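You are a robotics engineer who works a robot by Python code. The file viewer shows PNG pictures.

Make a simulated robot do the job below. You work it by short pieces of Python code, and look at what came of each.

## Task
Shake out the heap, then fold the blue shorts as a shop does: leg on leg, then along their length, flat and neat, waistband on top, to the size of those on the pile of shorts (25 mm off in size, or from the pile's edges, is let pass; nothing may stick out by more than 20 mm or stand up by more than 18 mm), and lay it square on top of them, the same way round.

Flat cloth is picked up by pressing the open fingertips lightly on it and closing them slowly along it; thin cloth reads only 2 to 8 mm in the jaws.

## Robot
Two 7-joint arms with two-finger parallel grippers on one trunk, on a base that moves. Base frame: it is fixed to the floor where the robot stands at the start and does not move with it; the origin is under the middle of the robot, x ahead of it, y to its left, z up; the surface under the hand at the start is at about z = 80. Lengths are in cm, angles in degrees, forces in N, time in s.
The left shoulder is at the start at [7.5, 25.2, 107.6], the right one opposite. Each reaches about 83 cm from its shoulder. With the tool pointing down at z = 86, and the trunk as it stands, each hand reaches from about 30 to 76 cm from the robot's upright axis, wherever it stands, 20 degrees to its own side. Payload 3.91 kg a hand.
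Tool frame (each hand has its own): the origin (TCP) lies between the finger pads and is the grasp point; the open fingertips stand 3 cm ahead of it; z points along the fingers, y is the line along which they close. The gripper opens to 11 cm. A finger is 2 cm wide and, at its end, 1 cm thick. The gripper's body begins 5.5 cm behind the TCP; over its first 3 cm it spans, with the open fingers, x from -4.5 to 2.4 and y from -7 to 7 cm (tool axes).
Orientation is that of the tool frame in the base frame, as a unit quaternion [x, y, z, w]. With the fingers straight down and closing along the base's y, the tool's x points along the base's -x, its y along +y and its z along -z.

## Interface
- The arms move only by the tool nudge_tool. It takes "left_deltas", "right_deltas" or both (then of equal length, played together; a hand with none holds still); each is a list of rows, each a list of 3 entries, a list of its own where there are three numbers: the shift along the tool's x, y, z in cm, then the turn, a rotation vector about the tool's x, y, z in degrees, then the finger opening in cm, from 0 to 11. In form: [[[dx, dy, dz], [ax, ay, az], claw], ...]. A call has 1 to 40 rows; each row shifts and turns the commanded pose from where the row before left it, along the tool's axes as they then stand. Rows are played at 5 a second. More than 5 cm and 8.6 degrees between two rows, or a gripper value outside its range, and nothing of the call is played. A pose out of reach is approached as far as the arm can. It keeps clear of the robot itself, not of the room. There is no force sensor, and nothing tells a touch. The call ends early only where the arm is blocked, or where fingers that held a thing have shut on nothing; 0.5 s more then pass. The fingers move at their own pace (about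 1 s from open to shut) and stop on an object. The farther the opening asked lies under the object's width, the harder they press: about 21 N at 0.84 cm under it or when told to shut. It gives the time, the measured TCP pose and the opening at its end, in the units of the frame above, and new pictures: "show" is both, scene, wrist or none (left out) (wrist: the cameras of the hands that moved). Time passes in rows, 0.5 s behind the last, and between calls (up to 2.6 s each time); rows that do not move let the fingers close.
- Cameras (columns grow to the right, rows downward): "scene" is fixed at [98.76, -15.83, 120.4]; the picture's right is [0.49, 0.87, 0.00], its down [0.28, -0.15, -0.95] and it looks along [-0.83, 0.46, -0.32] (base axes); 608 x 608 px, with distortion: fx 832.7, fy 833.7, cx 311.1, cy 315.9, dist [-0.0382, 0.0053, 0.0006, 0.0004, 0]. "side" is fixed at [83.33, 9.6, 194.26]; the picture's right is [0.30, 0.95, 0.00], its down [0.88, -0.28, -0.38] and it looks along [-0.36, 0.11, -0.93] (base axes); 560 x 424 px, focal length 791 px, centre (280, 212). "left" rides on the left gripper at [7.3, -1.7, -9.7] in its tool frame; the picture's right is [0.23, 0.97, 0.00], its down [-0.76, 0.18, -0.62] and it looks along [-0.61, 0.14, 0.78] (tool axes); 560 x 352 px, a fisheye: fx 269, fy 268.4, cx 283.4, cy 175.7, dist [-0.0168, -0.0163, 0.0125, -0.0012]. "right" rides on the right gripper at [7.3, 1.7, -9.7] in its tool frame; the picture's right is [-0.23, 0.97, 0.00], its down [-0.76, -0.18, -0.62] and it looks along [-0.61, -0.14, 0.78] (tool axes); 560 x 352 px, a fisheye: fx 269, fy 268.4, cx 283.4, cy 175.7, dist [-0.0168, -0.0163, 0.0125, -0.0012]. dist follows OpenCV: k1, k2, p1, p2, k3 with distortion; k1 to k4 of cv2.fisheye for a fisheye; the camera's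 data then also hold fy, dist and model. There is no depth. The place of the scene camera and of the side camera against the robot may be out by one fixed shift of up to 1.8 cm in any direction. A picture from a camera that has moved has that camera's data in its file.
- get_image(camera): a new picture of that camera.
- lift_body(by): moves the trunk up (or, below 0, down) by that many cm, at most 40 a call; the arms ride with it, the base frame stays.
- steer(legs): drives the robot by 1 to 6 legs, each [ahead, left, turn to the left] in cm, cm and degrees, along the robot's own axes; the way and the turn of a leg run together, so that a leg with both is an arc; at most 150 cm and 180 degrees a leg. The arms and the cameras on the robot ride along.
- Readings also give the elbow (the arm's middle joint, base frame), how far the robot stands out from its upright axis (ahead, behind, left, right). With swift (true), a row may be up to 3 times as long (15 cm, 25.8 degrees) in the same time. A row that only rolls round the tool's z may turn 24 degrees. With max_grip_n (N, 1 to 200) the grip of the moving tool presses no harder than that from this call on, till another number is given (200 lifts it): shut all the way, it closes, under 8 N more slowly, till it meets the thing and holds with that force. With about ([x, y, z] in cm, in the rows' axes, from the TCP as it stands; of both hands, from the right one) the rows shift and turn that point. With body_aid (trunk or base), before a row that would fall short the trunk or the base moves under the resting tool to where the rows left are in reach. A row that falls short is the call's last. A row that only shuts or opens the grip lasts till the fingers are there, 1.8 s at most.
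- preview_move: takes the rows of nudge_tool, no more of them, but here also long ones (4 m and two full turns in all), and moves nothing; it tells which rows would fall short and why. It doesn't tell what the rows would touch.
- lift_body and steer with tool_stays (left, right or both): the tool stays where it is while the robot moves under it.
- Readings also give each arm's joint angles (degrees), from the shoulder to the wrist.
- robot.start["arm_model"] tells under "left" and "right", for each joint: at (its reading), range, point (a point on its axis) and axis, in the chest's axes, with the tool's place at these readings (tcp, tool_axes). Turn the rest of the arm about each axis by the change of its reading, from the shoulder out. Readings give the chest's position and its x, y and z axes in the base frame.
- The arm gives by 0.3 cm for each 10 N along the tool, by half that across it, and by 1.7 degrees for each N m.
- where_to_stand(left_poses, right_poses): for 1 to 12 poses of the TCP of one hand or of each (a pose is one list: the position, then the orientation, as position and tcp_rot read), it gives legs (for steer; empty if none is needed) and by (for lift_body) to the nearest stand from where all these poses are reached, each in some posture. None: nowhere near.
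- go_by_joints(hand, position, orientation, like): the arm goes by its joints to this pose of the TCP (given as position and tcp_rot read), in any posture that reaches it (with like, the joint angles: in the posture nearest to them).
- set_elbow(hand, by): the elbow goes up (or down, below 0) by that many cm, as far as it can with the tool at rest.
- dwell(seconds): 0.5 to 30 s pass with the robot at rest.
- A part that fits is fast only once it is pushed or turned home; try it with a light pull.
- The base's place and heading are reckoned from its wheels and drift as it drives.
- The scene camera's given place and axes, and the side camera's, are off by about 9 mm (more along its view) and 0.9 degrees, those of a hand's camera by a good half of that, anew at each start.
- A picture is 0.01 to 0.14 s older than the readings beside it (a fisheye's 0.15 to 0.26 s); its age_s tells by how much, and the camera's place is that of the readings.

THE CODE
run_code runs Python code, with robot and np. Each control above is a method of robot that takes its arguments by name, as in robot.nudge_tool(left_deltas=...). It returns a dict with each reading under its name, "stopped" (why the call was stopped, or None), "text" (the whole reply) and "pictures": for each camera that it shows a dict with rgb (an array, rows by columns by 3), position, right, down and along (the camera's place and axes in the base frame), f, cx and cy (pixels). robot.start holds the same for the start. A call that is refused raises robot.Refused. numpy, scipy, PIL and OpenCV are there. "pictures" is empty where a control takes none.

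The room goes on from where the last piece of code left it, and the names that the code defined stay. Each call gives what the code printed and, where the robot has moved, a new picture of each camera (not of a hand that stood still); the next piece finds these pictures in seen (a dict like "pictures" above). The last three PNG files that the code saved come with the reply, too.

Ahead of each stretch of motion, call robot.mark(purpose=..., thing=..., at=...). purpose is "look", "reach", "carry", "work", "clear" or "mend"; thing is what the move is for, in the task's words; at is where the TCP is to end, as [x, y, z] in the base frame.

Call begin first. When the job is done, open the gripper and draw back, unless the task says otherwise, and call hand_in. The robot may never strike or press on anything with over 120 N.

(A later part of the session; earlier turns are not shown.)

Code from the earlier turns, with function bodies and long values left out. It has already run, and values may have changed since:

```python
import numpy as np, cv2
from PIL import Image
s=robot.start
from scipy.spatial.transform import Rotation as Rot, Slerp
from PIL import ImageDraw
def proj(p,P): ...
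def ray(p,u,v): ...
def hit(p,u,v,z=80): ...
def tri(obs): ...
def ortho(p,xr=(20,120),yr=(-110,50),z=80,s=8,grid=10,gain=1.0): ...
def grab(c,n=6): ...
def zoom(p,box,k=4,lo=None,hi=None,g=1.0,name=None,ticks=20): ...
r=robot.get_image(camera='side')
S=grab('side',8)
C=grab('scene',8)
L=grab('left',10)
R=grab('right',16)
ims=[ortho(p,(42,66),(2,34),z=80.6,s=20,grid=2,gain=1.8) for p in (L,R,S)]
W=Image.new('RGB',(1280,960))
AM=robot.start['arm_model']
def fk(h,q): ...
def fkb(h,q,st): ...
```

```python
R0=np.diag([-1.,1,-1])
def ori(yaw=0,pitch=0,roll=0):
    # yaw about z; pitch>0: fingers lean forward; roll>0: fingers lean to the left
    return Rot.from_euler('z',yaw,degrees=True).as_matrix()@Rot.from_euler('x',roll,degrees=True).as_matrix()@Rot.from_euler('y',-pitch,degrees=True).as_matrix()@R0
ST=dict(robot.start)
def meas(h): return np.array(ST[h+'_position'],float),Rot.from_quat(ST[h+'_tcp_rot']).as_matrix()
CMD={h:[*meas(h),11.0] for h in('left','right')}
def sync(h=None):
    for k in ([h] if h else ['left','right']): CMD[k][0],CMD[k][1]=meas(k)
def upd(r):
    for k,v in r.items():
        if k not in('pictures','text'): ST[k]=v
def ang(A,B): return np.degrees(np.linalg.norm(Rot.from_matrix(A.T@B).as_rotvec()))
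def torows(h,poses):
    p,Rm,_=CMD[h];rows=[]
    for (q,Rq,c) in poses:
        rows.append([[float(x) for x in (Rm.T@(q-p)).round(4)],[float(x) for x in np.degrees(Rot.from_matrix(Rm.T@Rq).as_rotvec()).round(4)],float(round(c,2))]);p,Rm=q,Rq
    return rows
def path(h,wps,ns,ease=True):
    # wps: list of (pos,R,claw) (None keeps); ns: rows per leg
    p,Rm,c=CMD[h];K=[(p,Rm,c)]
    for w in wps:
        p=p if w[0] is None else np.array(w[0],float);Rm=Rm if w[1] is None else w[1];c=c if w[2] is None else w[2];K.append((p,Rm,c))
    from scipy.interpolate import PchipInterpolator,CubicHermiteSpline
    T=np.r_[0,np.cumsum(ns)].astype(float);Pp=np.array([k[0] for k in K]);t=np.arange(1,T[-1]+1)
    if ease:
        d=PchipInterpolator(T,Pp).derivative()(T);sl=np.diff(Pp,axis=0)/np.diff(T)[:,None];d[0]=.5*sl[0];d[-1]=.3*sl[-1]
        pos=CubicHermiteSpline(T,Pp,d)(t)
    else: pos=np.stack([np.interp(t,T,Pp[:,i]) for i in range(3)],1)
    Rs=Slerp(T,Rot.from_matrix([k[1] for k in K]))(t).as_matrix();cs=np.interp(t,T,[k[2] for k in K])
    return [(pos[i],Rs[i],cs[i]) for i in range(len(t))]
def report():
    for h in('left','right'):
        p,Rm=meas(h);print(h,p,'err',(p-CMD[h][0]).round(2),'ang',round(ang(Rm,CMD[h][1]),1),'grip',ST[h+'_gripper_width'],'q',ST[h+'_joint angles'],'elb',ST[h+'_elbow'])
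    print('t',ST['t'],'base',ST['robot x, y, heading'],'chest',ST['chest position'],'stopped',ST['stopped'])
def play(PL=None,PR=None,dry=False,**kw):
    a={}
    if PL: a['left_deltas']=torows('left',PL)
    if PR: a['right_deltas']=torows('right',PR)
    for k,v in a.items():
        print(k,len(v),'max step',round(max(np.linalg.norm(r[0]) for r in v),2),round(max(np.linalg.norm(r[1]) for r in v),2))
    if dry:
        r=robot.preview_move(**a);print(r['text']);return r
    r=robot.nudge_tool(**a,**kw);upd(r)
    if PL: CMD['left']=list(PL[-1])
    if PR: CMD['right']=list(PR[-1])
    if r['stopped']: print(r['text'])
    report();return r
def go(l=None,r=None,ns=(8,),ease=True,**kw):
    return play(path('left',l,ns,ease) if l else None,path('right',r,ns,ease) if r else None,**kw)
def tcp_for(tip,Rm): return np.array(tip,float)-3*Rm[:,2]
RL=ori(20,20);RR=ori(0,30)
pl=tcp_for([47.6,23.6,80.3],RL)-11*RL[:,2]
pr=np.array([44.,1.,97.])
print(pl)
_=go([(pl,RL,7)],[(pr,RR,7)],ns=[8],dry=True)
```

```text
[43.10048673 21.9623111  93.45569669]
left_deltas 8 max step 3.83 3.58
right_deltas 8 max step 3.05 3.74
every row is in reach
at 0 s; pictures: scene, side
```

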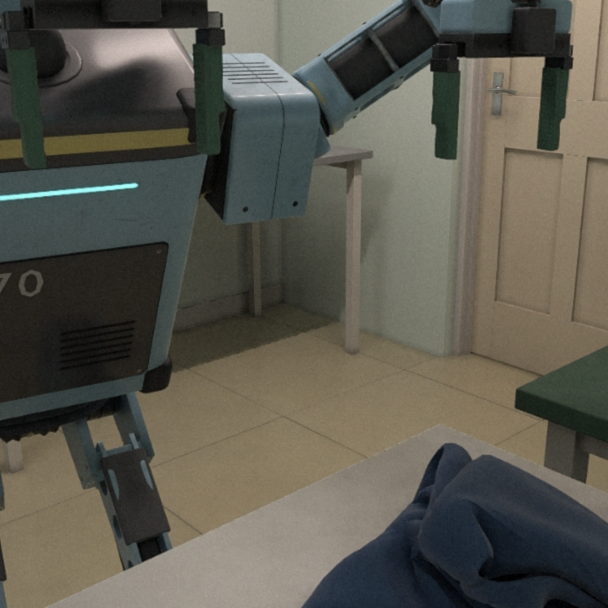

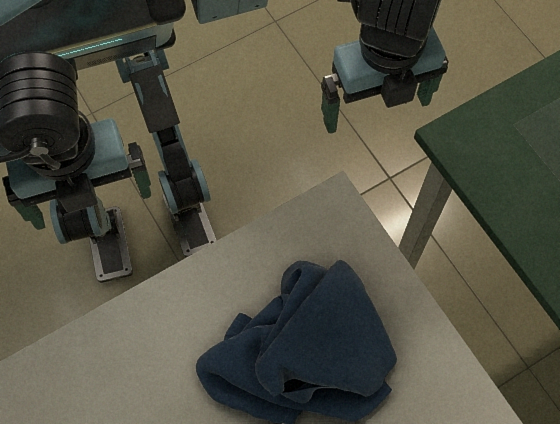

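```python
robot.mark(purpose='reach',thing='waistband corners of the blue shorts',at=[46.6,23.3,83.0])
_=go([(pl,RL,7)],[(pr,RR,7)],ns=[8])
L1=grab('left',8);R1=grab('right',8)
zoom(L1,(120,0,440,240),4,5,150,name='a.png')
zoom(R1,(240,0,560,240),4,5,150,name='b.png')
```

```text
left_deltas 8 max step 3.83 3.58
right_deltas 8 max step 3.05 3.74
left [43.09 22.   93.46] err [-0.01  0.04  0.  ] ang 0.1 grip 7.0 q [-13.0, 138.3, 46.8, 134.9, -93.5, 65.8, -74.4] elb [27.4, 45.72, 124.89]
right [43.95  0.99 97.01] err [-0.05 -0.01  0.01] ang 0.3 grip 6.97 q [143.9, 11.4, -98.9, 118.2, 78.5, -84.7, 107.8] elb [38.3, -28.88, 119.81]
t 2.1 base [0.08, -0.08, 0.1] chest [5.77, -0.01, 108.6] stopped None
at 2 s; pictures: scene, right, left, side, a.png, b.png
```

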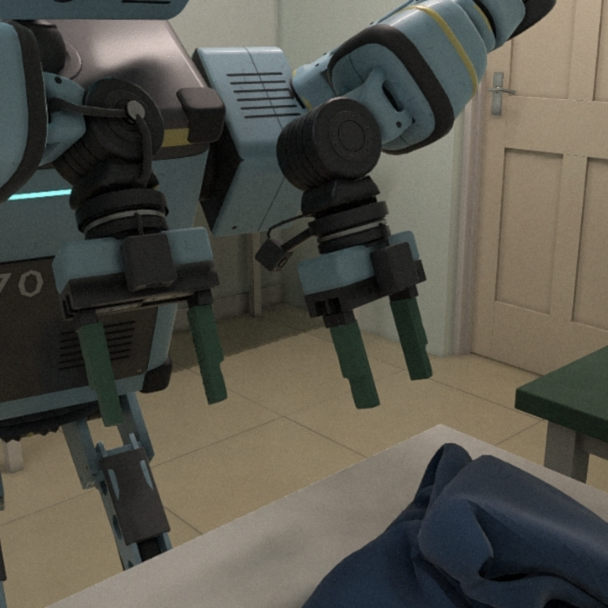

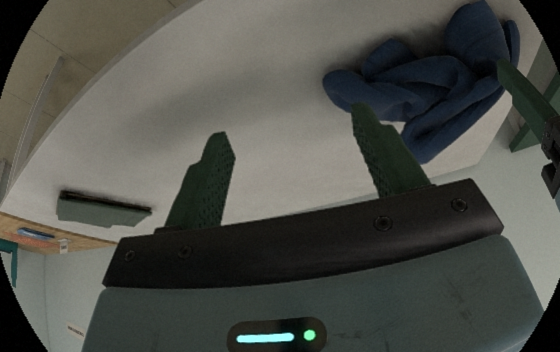

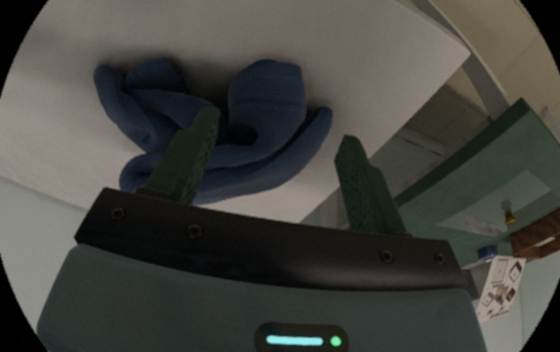

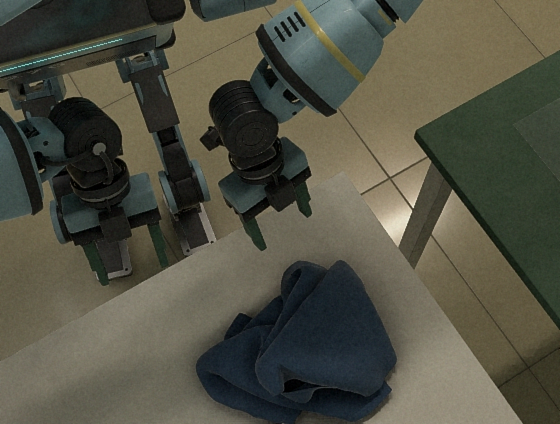

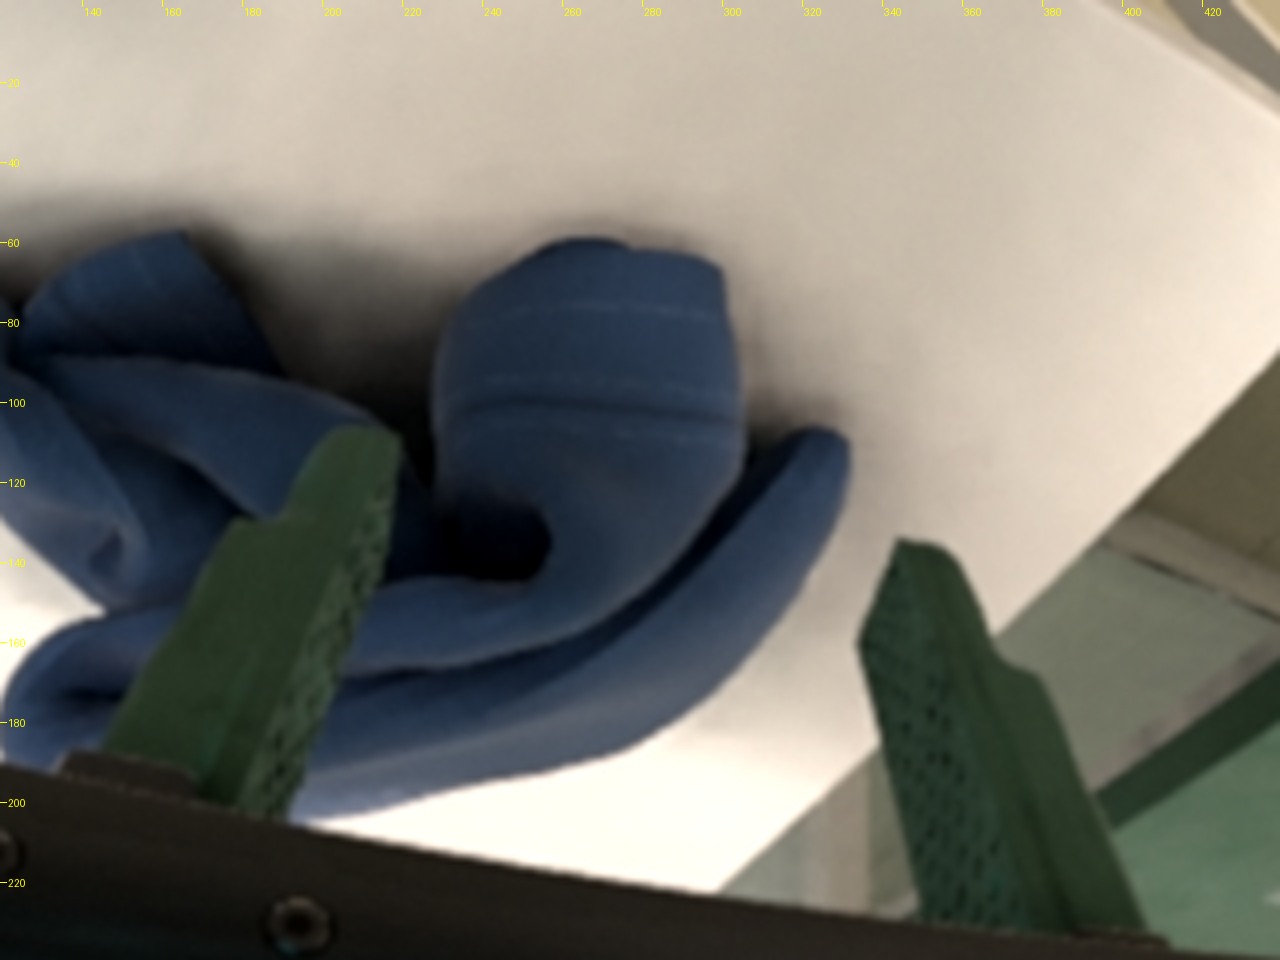

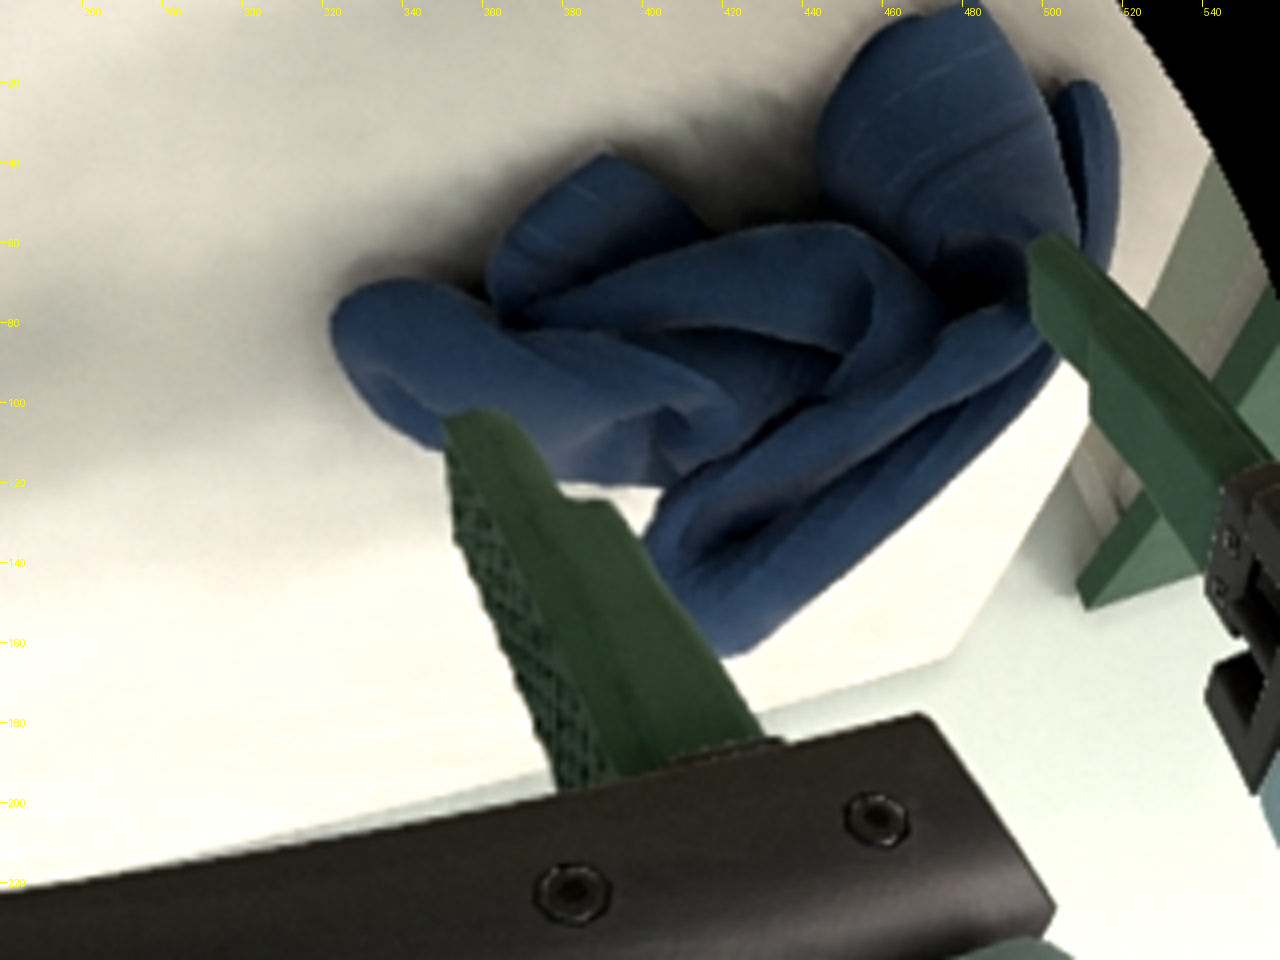

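```python
print('c1',tri([(R,367.3,70.7),(L,146,85.5),(L1,165.5,57.3),(R1,391,37.5)]))
print('c1',tri([(L1,165.5,57.3),(R1,391,37.5)]))
print('c2',tri([(R,419.5,36),(L,210,62.5),(L1,299,66)]))
print('c2 line end',tri([(L,217,80),(R,436.5,49.5),(L1,304.5,104.5),(R1,497,25)]))
print('peak',tri([(L,236,79.5),(R,446,46.5),(L1,326,106),(R1,511,19.5)]))
zoom(L1,(440,25,500,85),12,5,150,name='a.png',ticks=10)
zoom(L,(265,0,325,40),12,5,200,name='b.png',ticks=10)
zoom(R1,(40,175,170,245),9,5,150,name='c.png',ticks=10)
```

```text
c1 (array([51.46, 12.94, 80.59]), array([0.17, 0.16, 0.29, 0.39]))
c1 (array([51.71, 12.9 , 80.36]), array([0.33, 0.33]))
c2 (array([46.11, 24.27, 79.69]), array([0.17, 0.14, 0.04]))
c2 line end (array([48.45, 26.31, 81.8 ]), array([0.33, 0.35, 0.3 , 0.62]))
peak (array([48.17, 29.1 , 80.78]), array([0.31, 0.36, 0.45, 0.44]))
at 2 s; pictures: a.png, b.png, c.png
```

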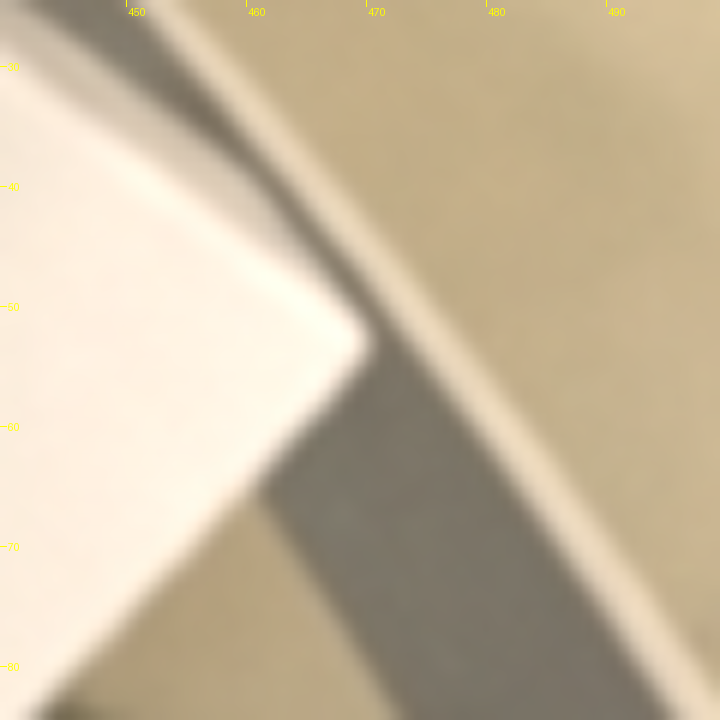

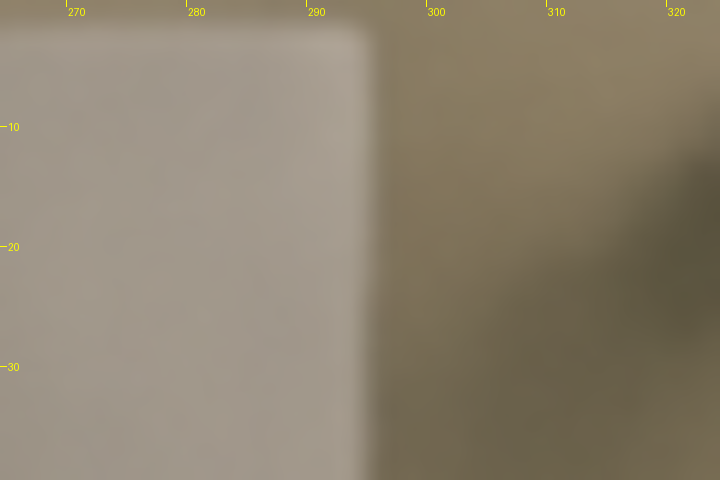

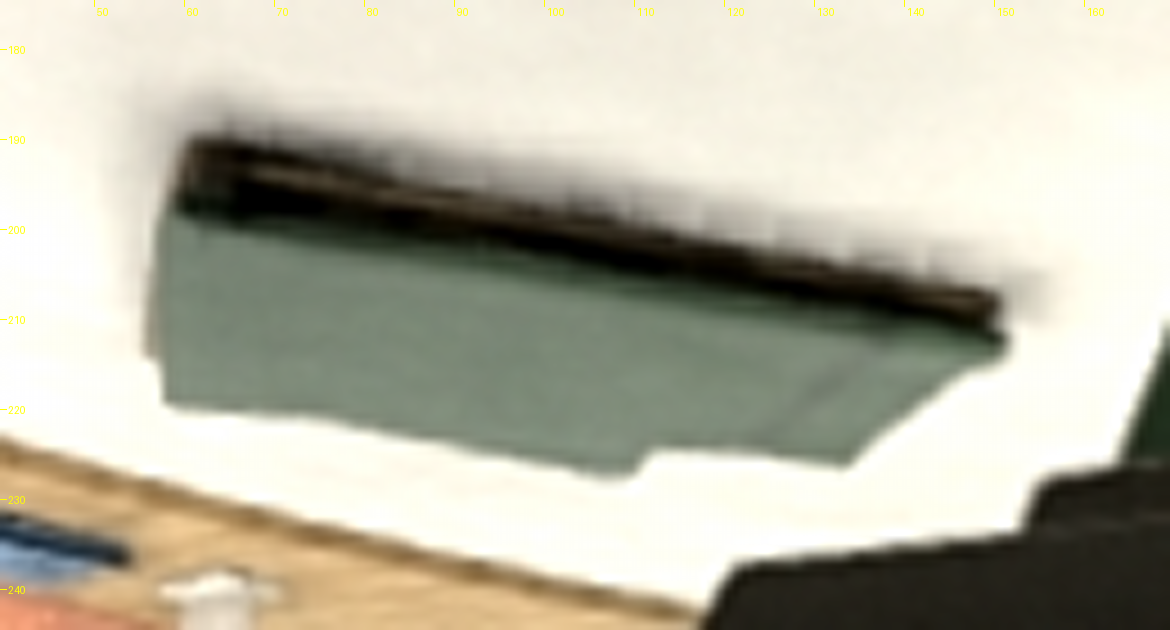

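```python
print('table corner',tri([(L1,470.8,52.3),(L,295.6,1.5)]))
def fingers(tcp,Rm,w):
    out=[]
    for sg in(1,-1):
        out.append([tcp+Rm@np.array([x,sg*(w/2+y),3]) for x,y in((1,0),(1,1),(-1,1),(-1,0),(1,0))])
    return np.array(out)
def overlay(p,polys,box,k=4,lo=5,hi=150,name='a.png',g=1.0):
    I=zoom(p,box,k,lo,hi,g=g);D=ImageDraw.Draw(I)
    for pl_ in polys:
        uv=proj(p,np.array(pl_));D.line([((u-box[0]+.5)*k,(v-box[1]+.5)*k) for u,v in uv],fill='red',width=1)
    I.save(name)
RL=ori(24,15)
gl=tcp_for([47.7,24.0,80.3],RL)
overlay(L1,list(fingers(gl,RL,6))+list(fingers(meas('left')[0],meas('left')[1],7)),(160,20,400,200),5)
overlay(L,fingers(gl,RL,6),(150,40,270,140),8,name='b.png')
```

```text
table corner (array([33.56, 35.59, 79.02]), array([0.12, 0.12]))
at 2 s; pictures: a.png, b.png
```

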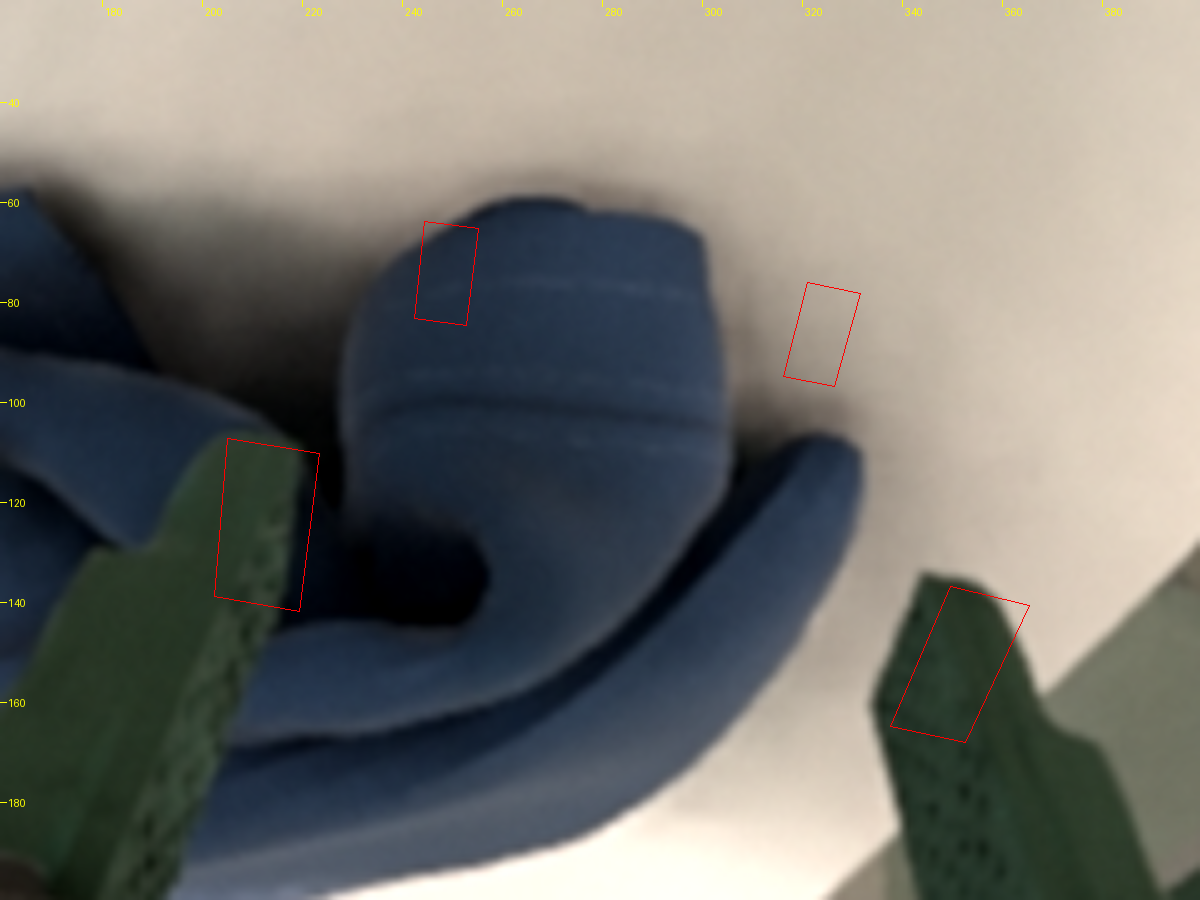

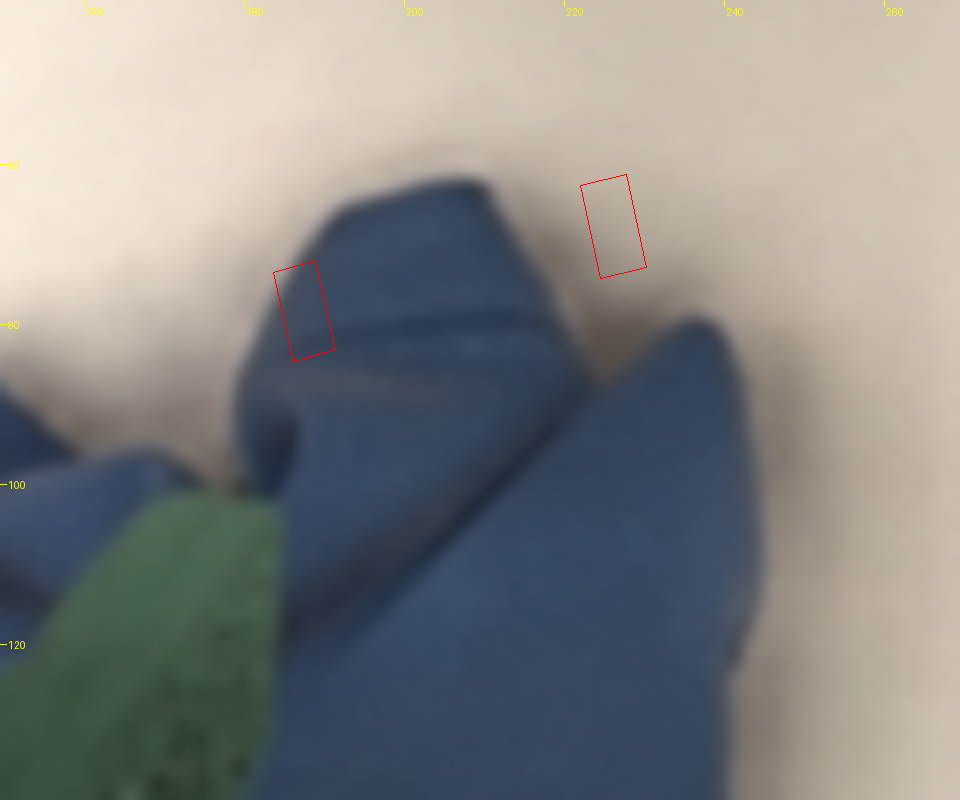

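```python
gl=tcp_for([47.9,23.9,80.0],RL)
robot.mark(purpose='reach',thing='left waistband corner of the blue shorts',at=gl.round(1).tolist())
_=go([(gl-2.0*RL[:,2]+[-.5,0,0],RL,6.5),(gl,RL,6.5)],ns=[4,3])
```

```text
left_deltas 7 max step 2.78 1.6
left [47.23 23.64 83.04] err [0.04 0.06 0.14] ang 0.2 grip 6.4 q [-33.6, 137.3, 47.8, 122.7, -103.7, 62.7, -75.7] elb [31.9, 46.12, 116.69]
right [43.96  0.97 97.06] err [-0.04 -0.03  0.06] ang 0.2 grip 6.97 q [144.0, 11.5, -98.8, 118.1, 78.7, -84.7, 107.7] elb [38.3, -28.88, 119.81]
t 3.9 base [0.08, -0.08, 0.1] chest [5.75, -0.02, 108.57] stopped None
at 4 s; pictures: scene, left, side
```

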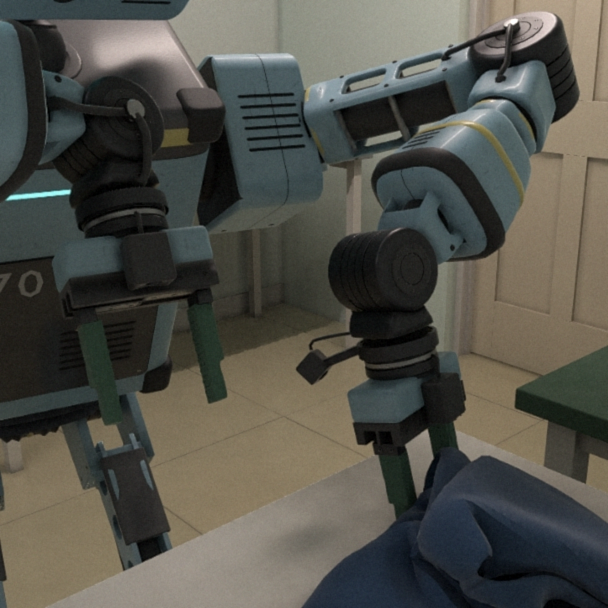

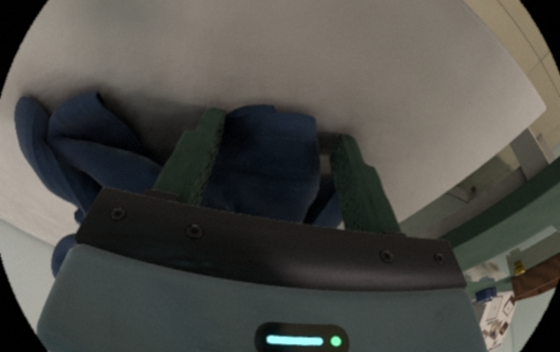

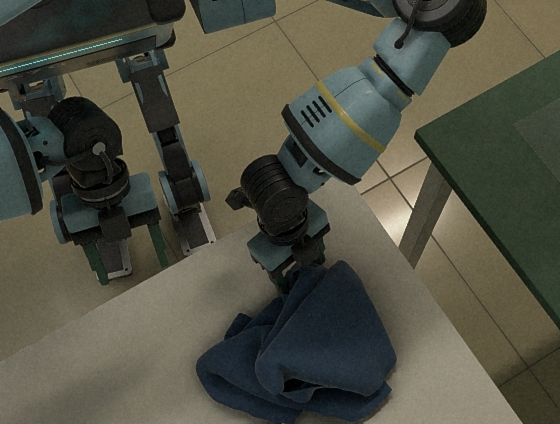

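```python
robot.mark(purpose='work',thing='pinch the left waistband corner',at=gl.round(1).tolist())
_=go([(None,None,0),(None,None,0)],ns=[8,1])
L2=grab('left',4);zoom(L2,(160,60,400,240),5,5,110,name='a.png')
```

```text
left_deltas 9 max step 0.0 0.0
left [47.25 23.6  83.05] err [0.06 0.02 0.15] ang 0.6 grip 0.78 q [-33.5, 137.1, 47.7, 123.1, -104.5, 62.4, -75.1] elb [31.79, 46.2, 116.6]
right [43.97  0.96 97.05] err [-0.03 -0.04  0.05] ang 0.2 grip 6.97 q [144.0, 11.5, -98.8, 118.1, 78.7, -84.7, 107.7] elb [38.3, -28.88, 119.81]
t 11.6 base [0.08, -0.08, 0.1] chest [5.77, -0.03, 108.56] stopped None
at 12 s; pictures: scene, left, side, a.png
```

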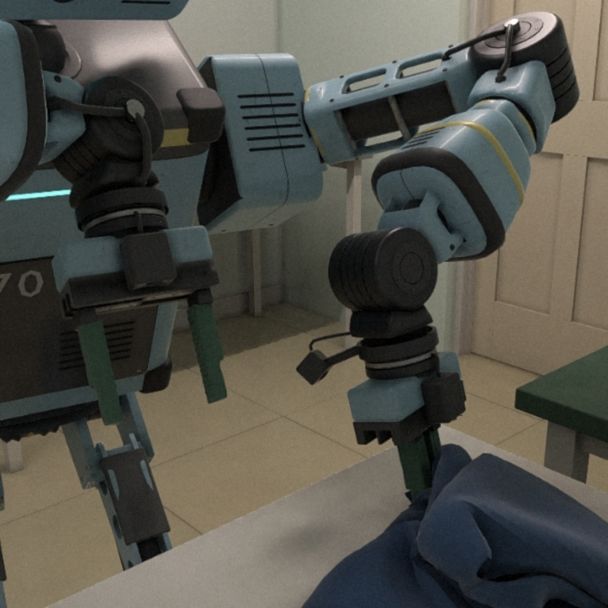

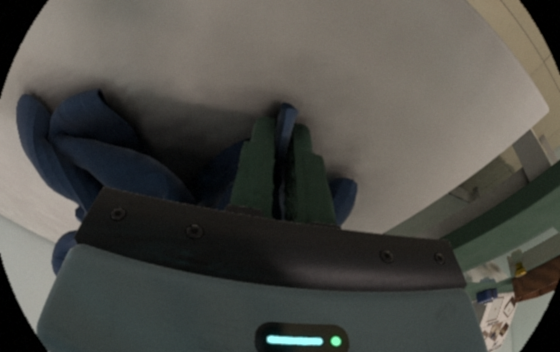

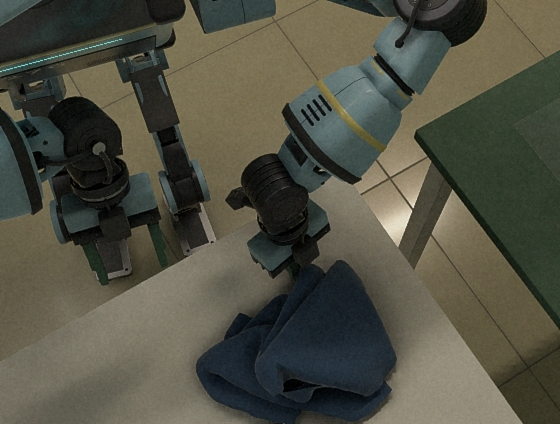

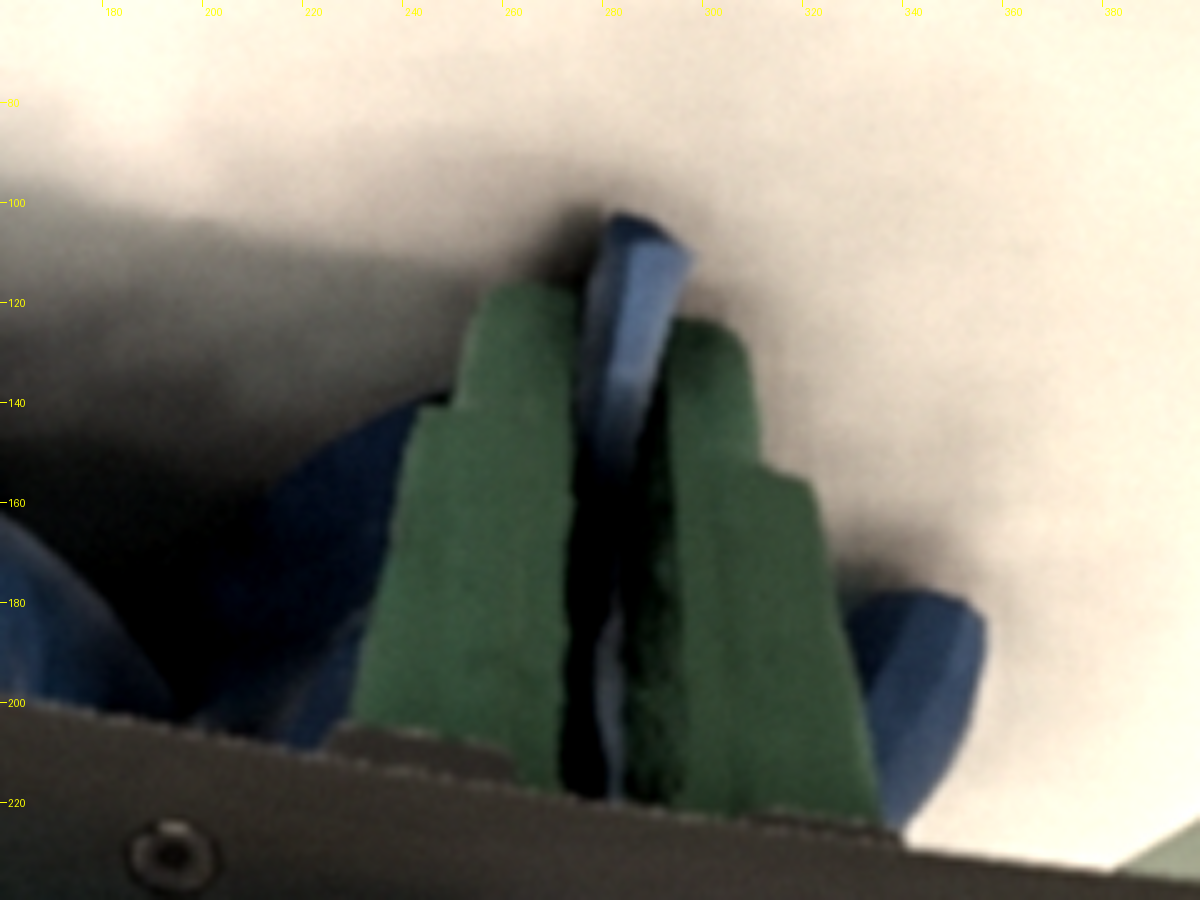

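```python
robot.mark(purpose='reach',thing='right waistband corner of the blue shorts (left corner lifted aside)',at=[46,10,92])
RR=ori(-20,25)
_=go([([46.5,26,88],None,0),([47,33,96],ori(15,10),0)],[([44.5,4,95],ori(-8,28),7),([46,11,92],RR,7)],ns=[3,4])
R2=grab('right',6);S2=grab('side',4);zoom(R2,(160,0,460,220),4,5,130,name='a.png')
```

```text
left_deltas 7 max step 3.28 2.57
right_deltas 7 max step 2.4 3.09
left [47.02 33.04 96.06] err [0.02 0.04 0.06] ang 0.1 grip 0.75 q [-14.6, 118.6, 50.1, 119.0, -81.9, 76.9, -114.0] elb [21.69, 53.3, 118.7]
right [46.01 10.97 91.99] err [ 0.01 -0.03 -0.01] ang 0.3 grip 6.97 q [136.7, -10.1, -101.3, 89.2, 83.5, -88.4, 119.0] elb [38.7, -16.49, 115.51]
t 14.0 base [0.08, -0.08, 0.1] chest [5.78, -0.02, 108.62] stopped None
at 14 s; pictures: scene, right, left, side, a.png
```

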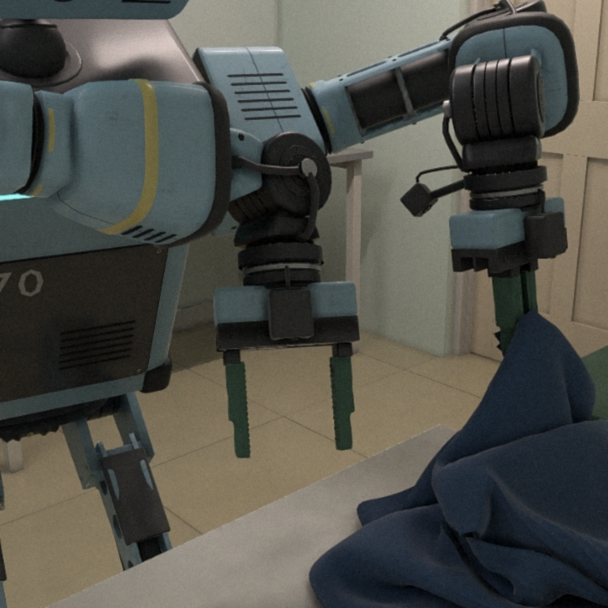

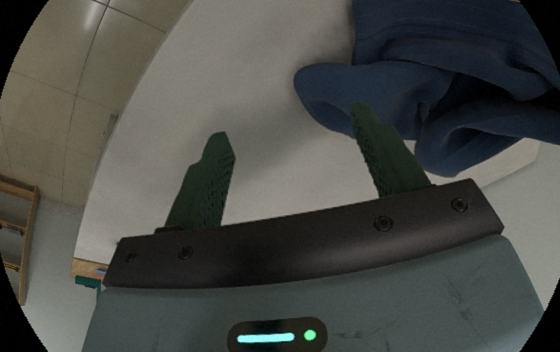

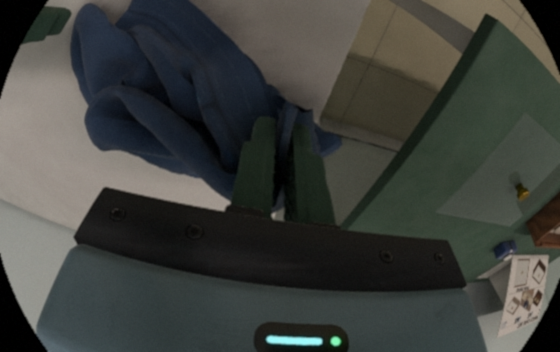

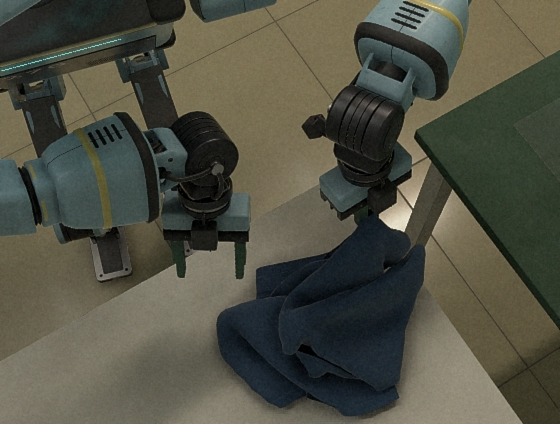

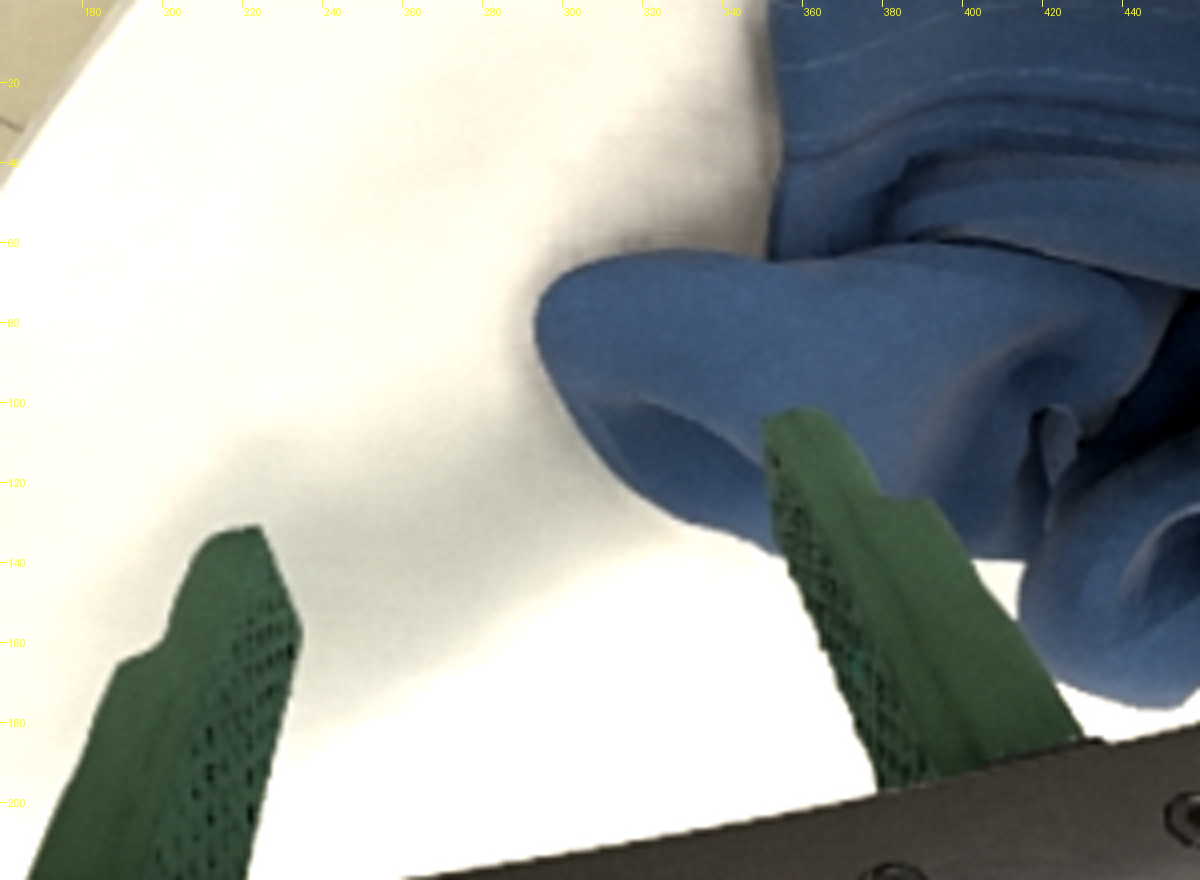

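```python
L2=grab('left',4);C2=grab('scene',4)
ims=[ortho(p,(36,60),(6,38),z=80.4,s=20,grid=2,gain=1.8) for p in (L2,R2,S2)]
W=Image.new('RGB',(1280,960));W.paste(ims[0],(0,0));W.paste(ims[1],(640,0));W.paste(ims[2],(0,480));W.save('a.png')
zoom(S2,(210,200,430,424),4,5,90,name='b.png')
zoom(C2,(300,300,608,608),3,5,90,name='c.png')
```

```text
at 14 s; pictures: a.png, b.png, c.png
```

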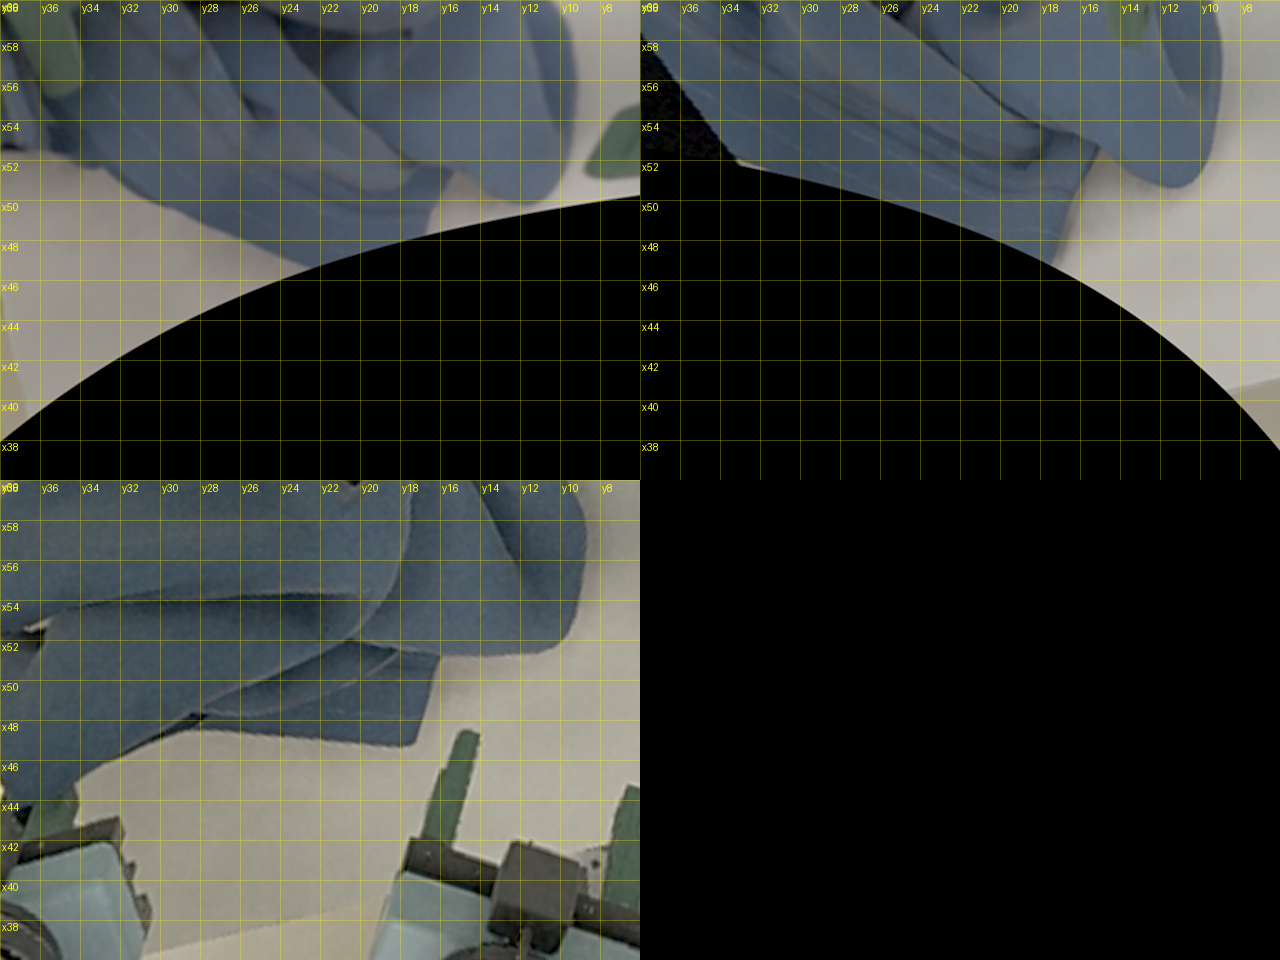

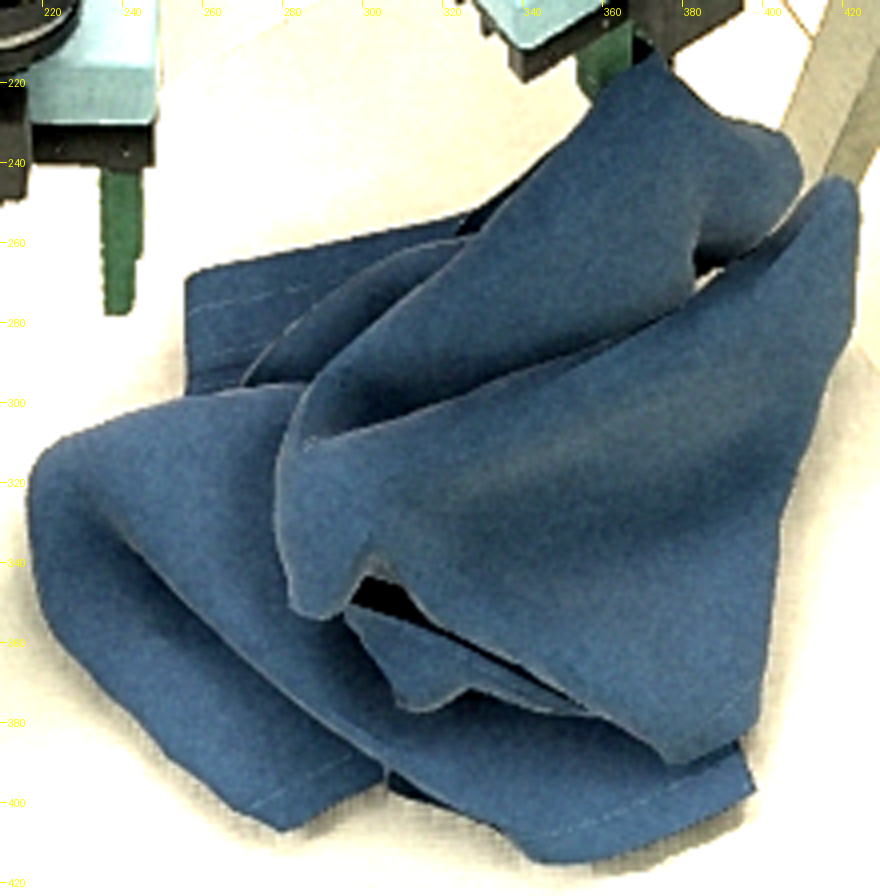

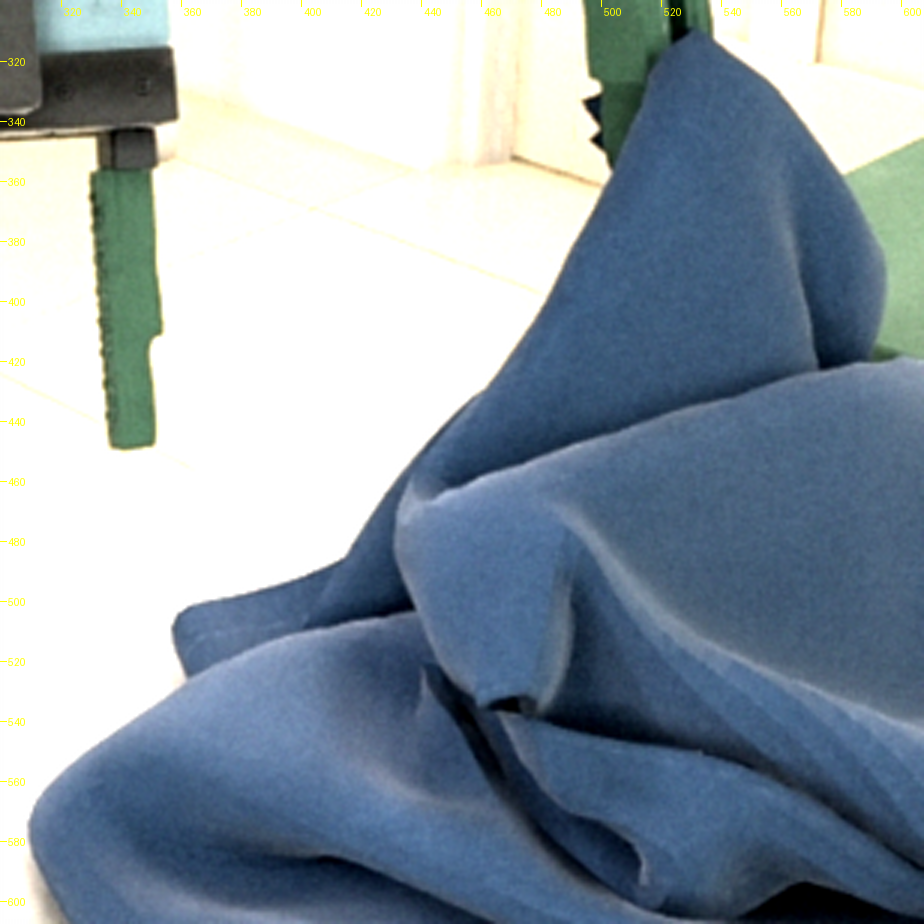

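```python
RR=ori(-8,15)
gr=tcp_for([47.7,18.0,79.95],RR)
robot.mark(purpose='reach',thing='right waistband corner of the blue shorts',at=gr.round(1).tolist())
_=go(None,[(gr-3*RR[:,2]+[-.3,-.5,0],RR,6.5),(gr,RR,6.5)],ns=[3,3])
R3=grab('right',3);zoom(R3,(160,40,420,220),4,5,130,name='a.png')
```

```text
right_deltas 6 max step 3.84 5.2
left [47.03 33.02 96.02] err [0.03 0.02 0.02] ang 0.2 grip 0.75 q [-14.5, 118.7, 49.8, 119.0, -81.9, 76.8, -113.9] elb [21.69, 53.28, 118.81]
right [45.96 16.09 87.76] err [-0.97 -2.02  4.91] ang 5.3 grip 6.53 q [116.4, -15.7, -88.1, 77.1, 66.9, -96.9, 103.3] elb [38.6, -13.32, 105.01]
t 15.8 base [0.08, -0.09, 0.1] chest [5.77, -0.04, 108.7] stopped None
at 16 s; pictures: scene, right, side, a.png
```

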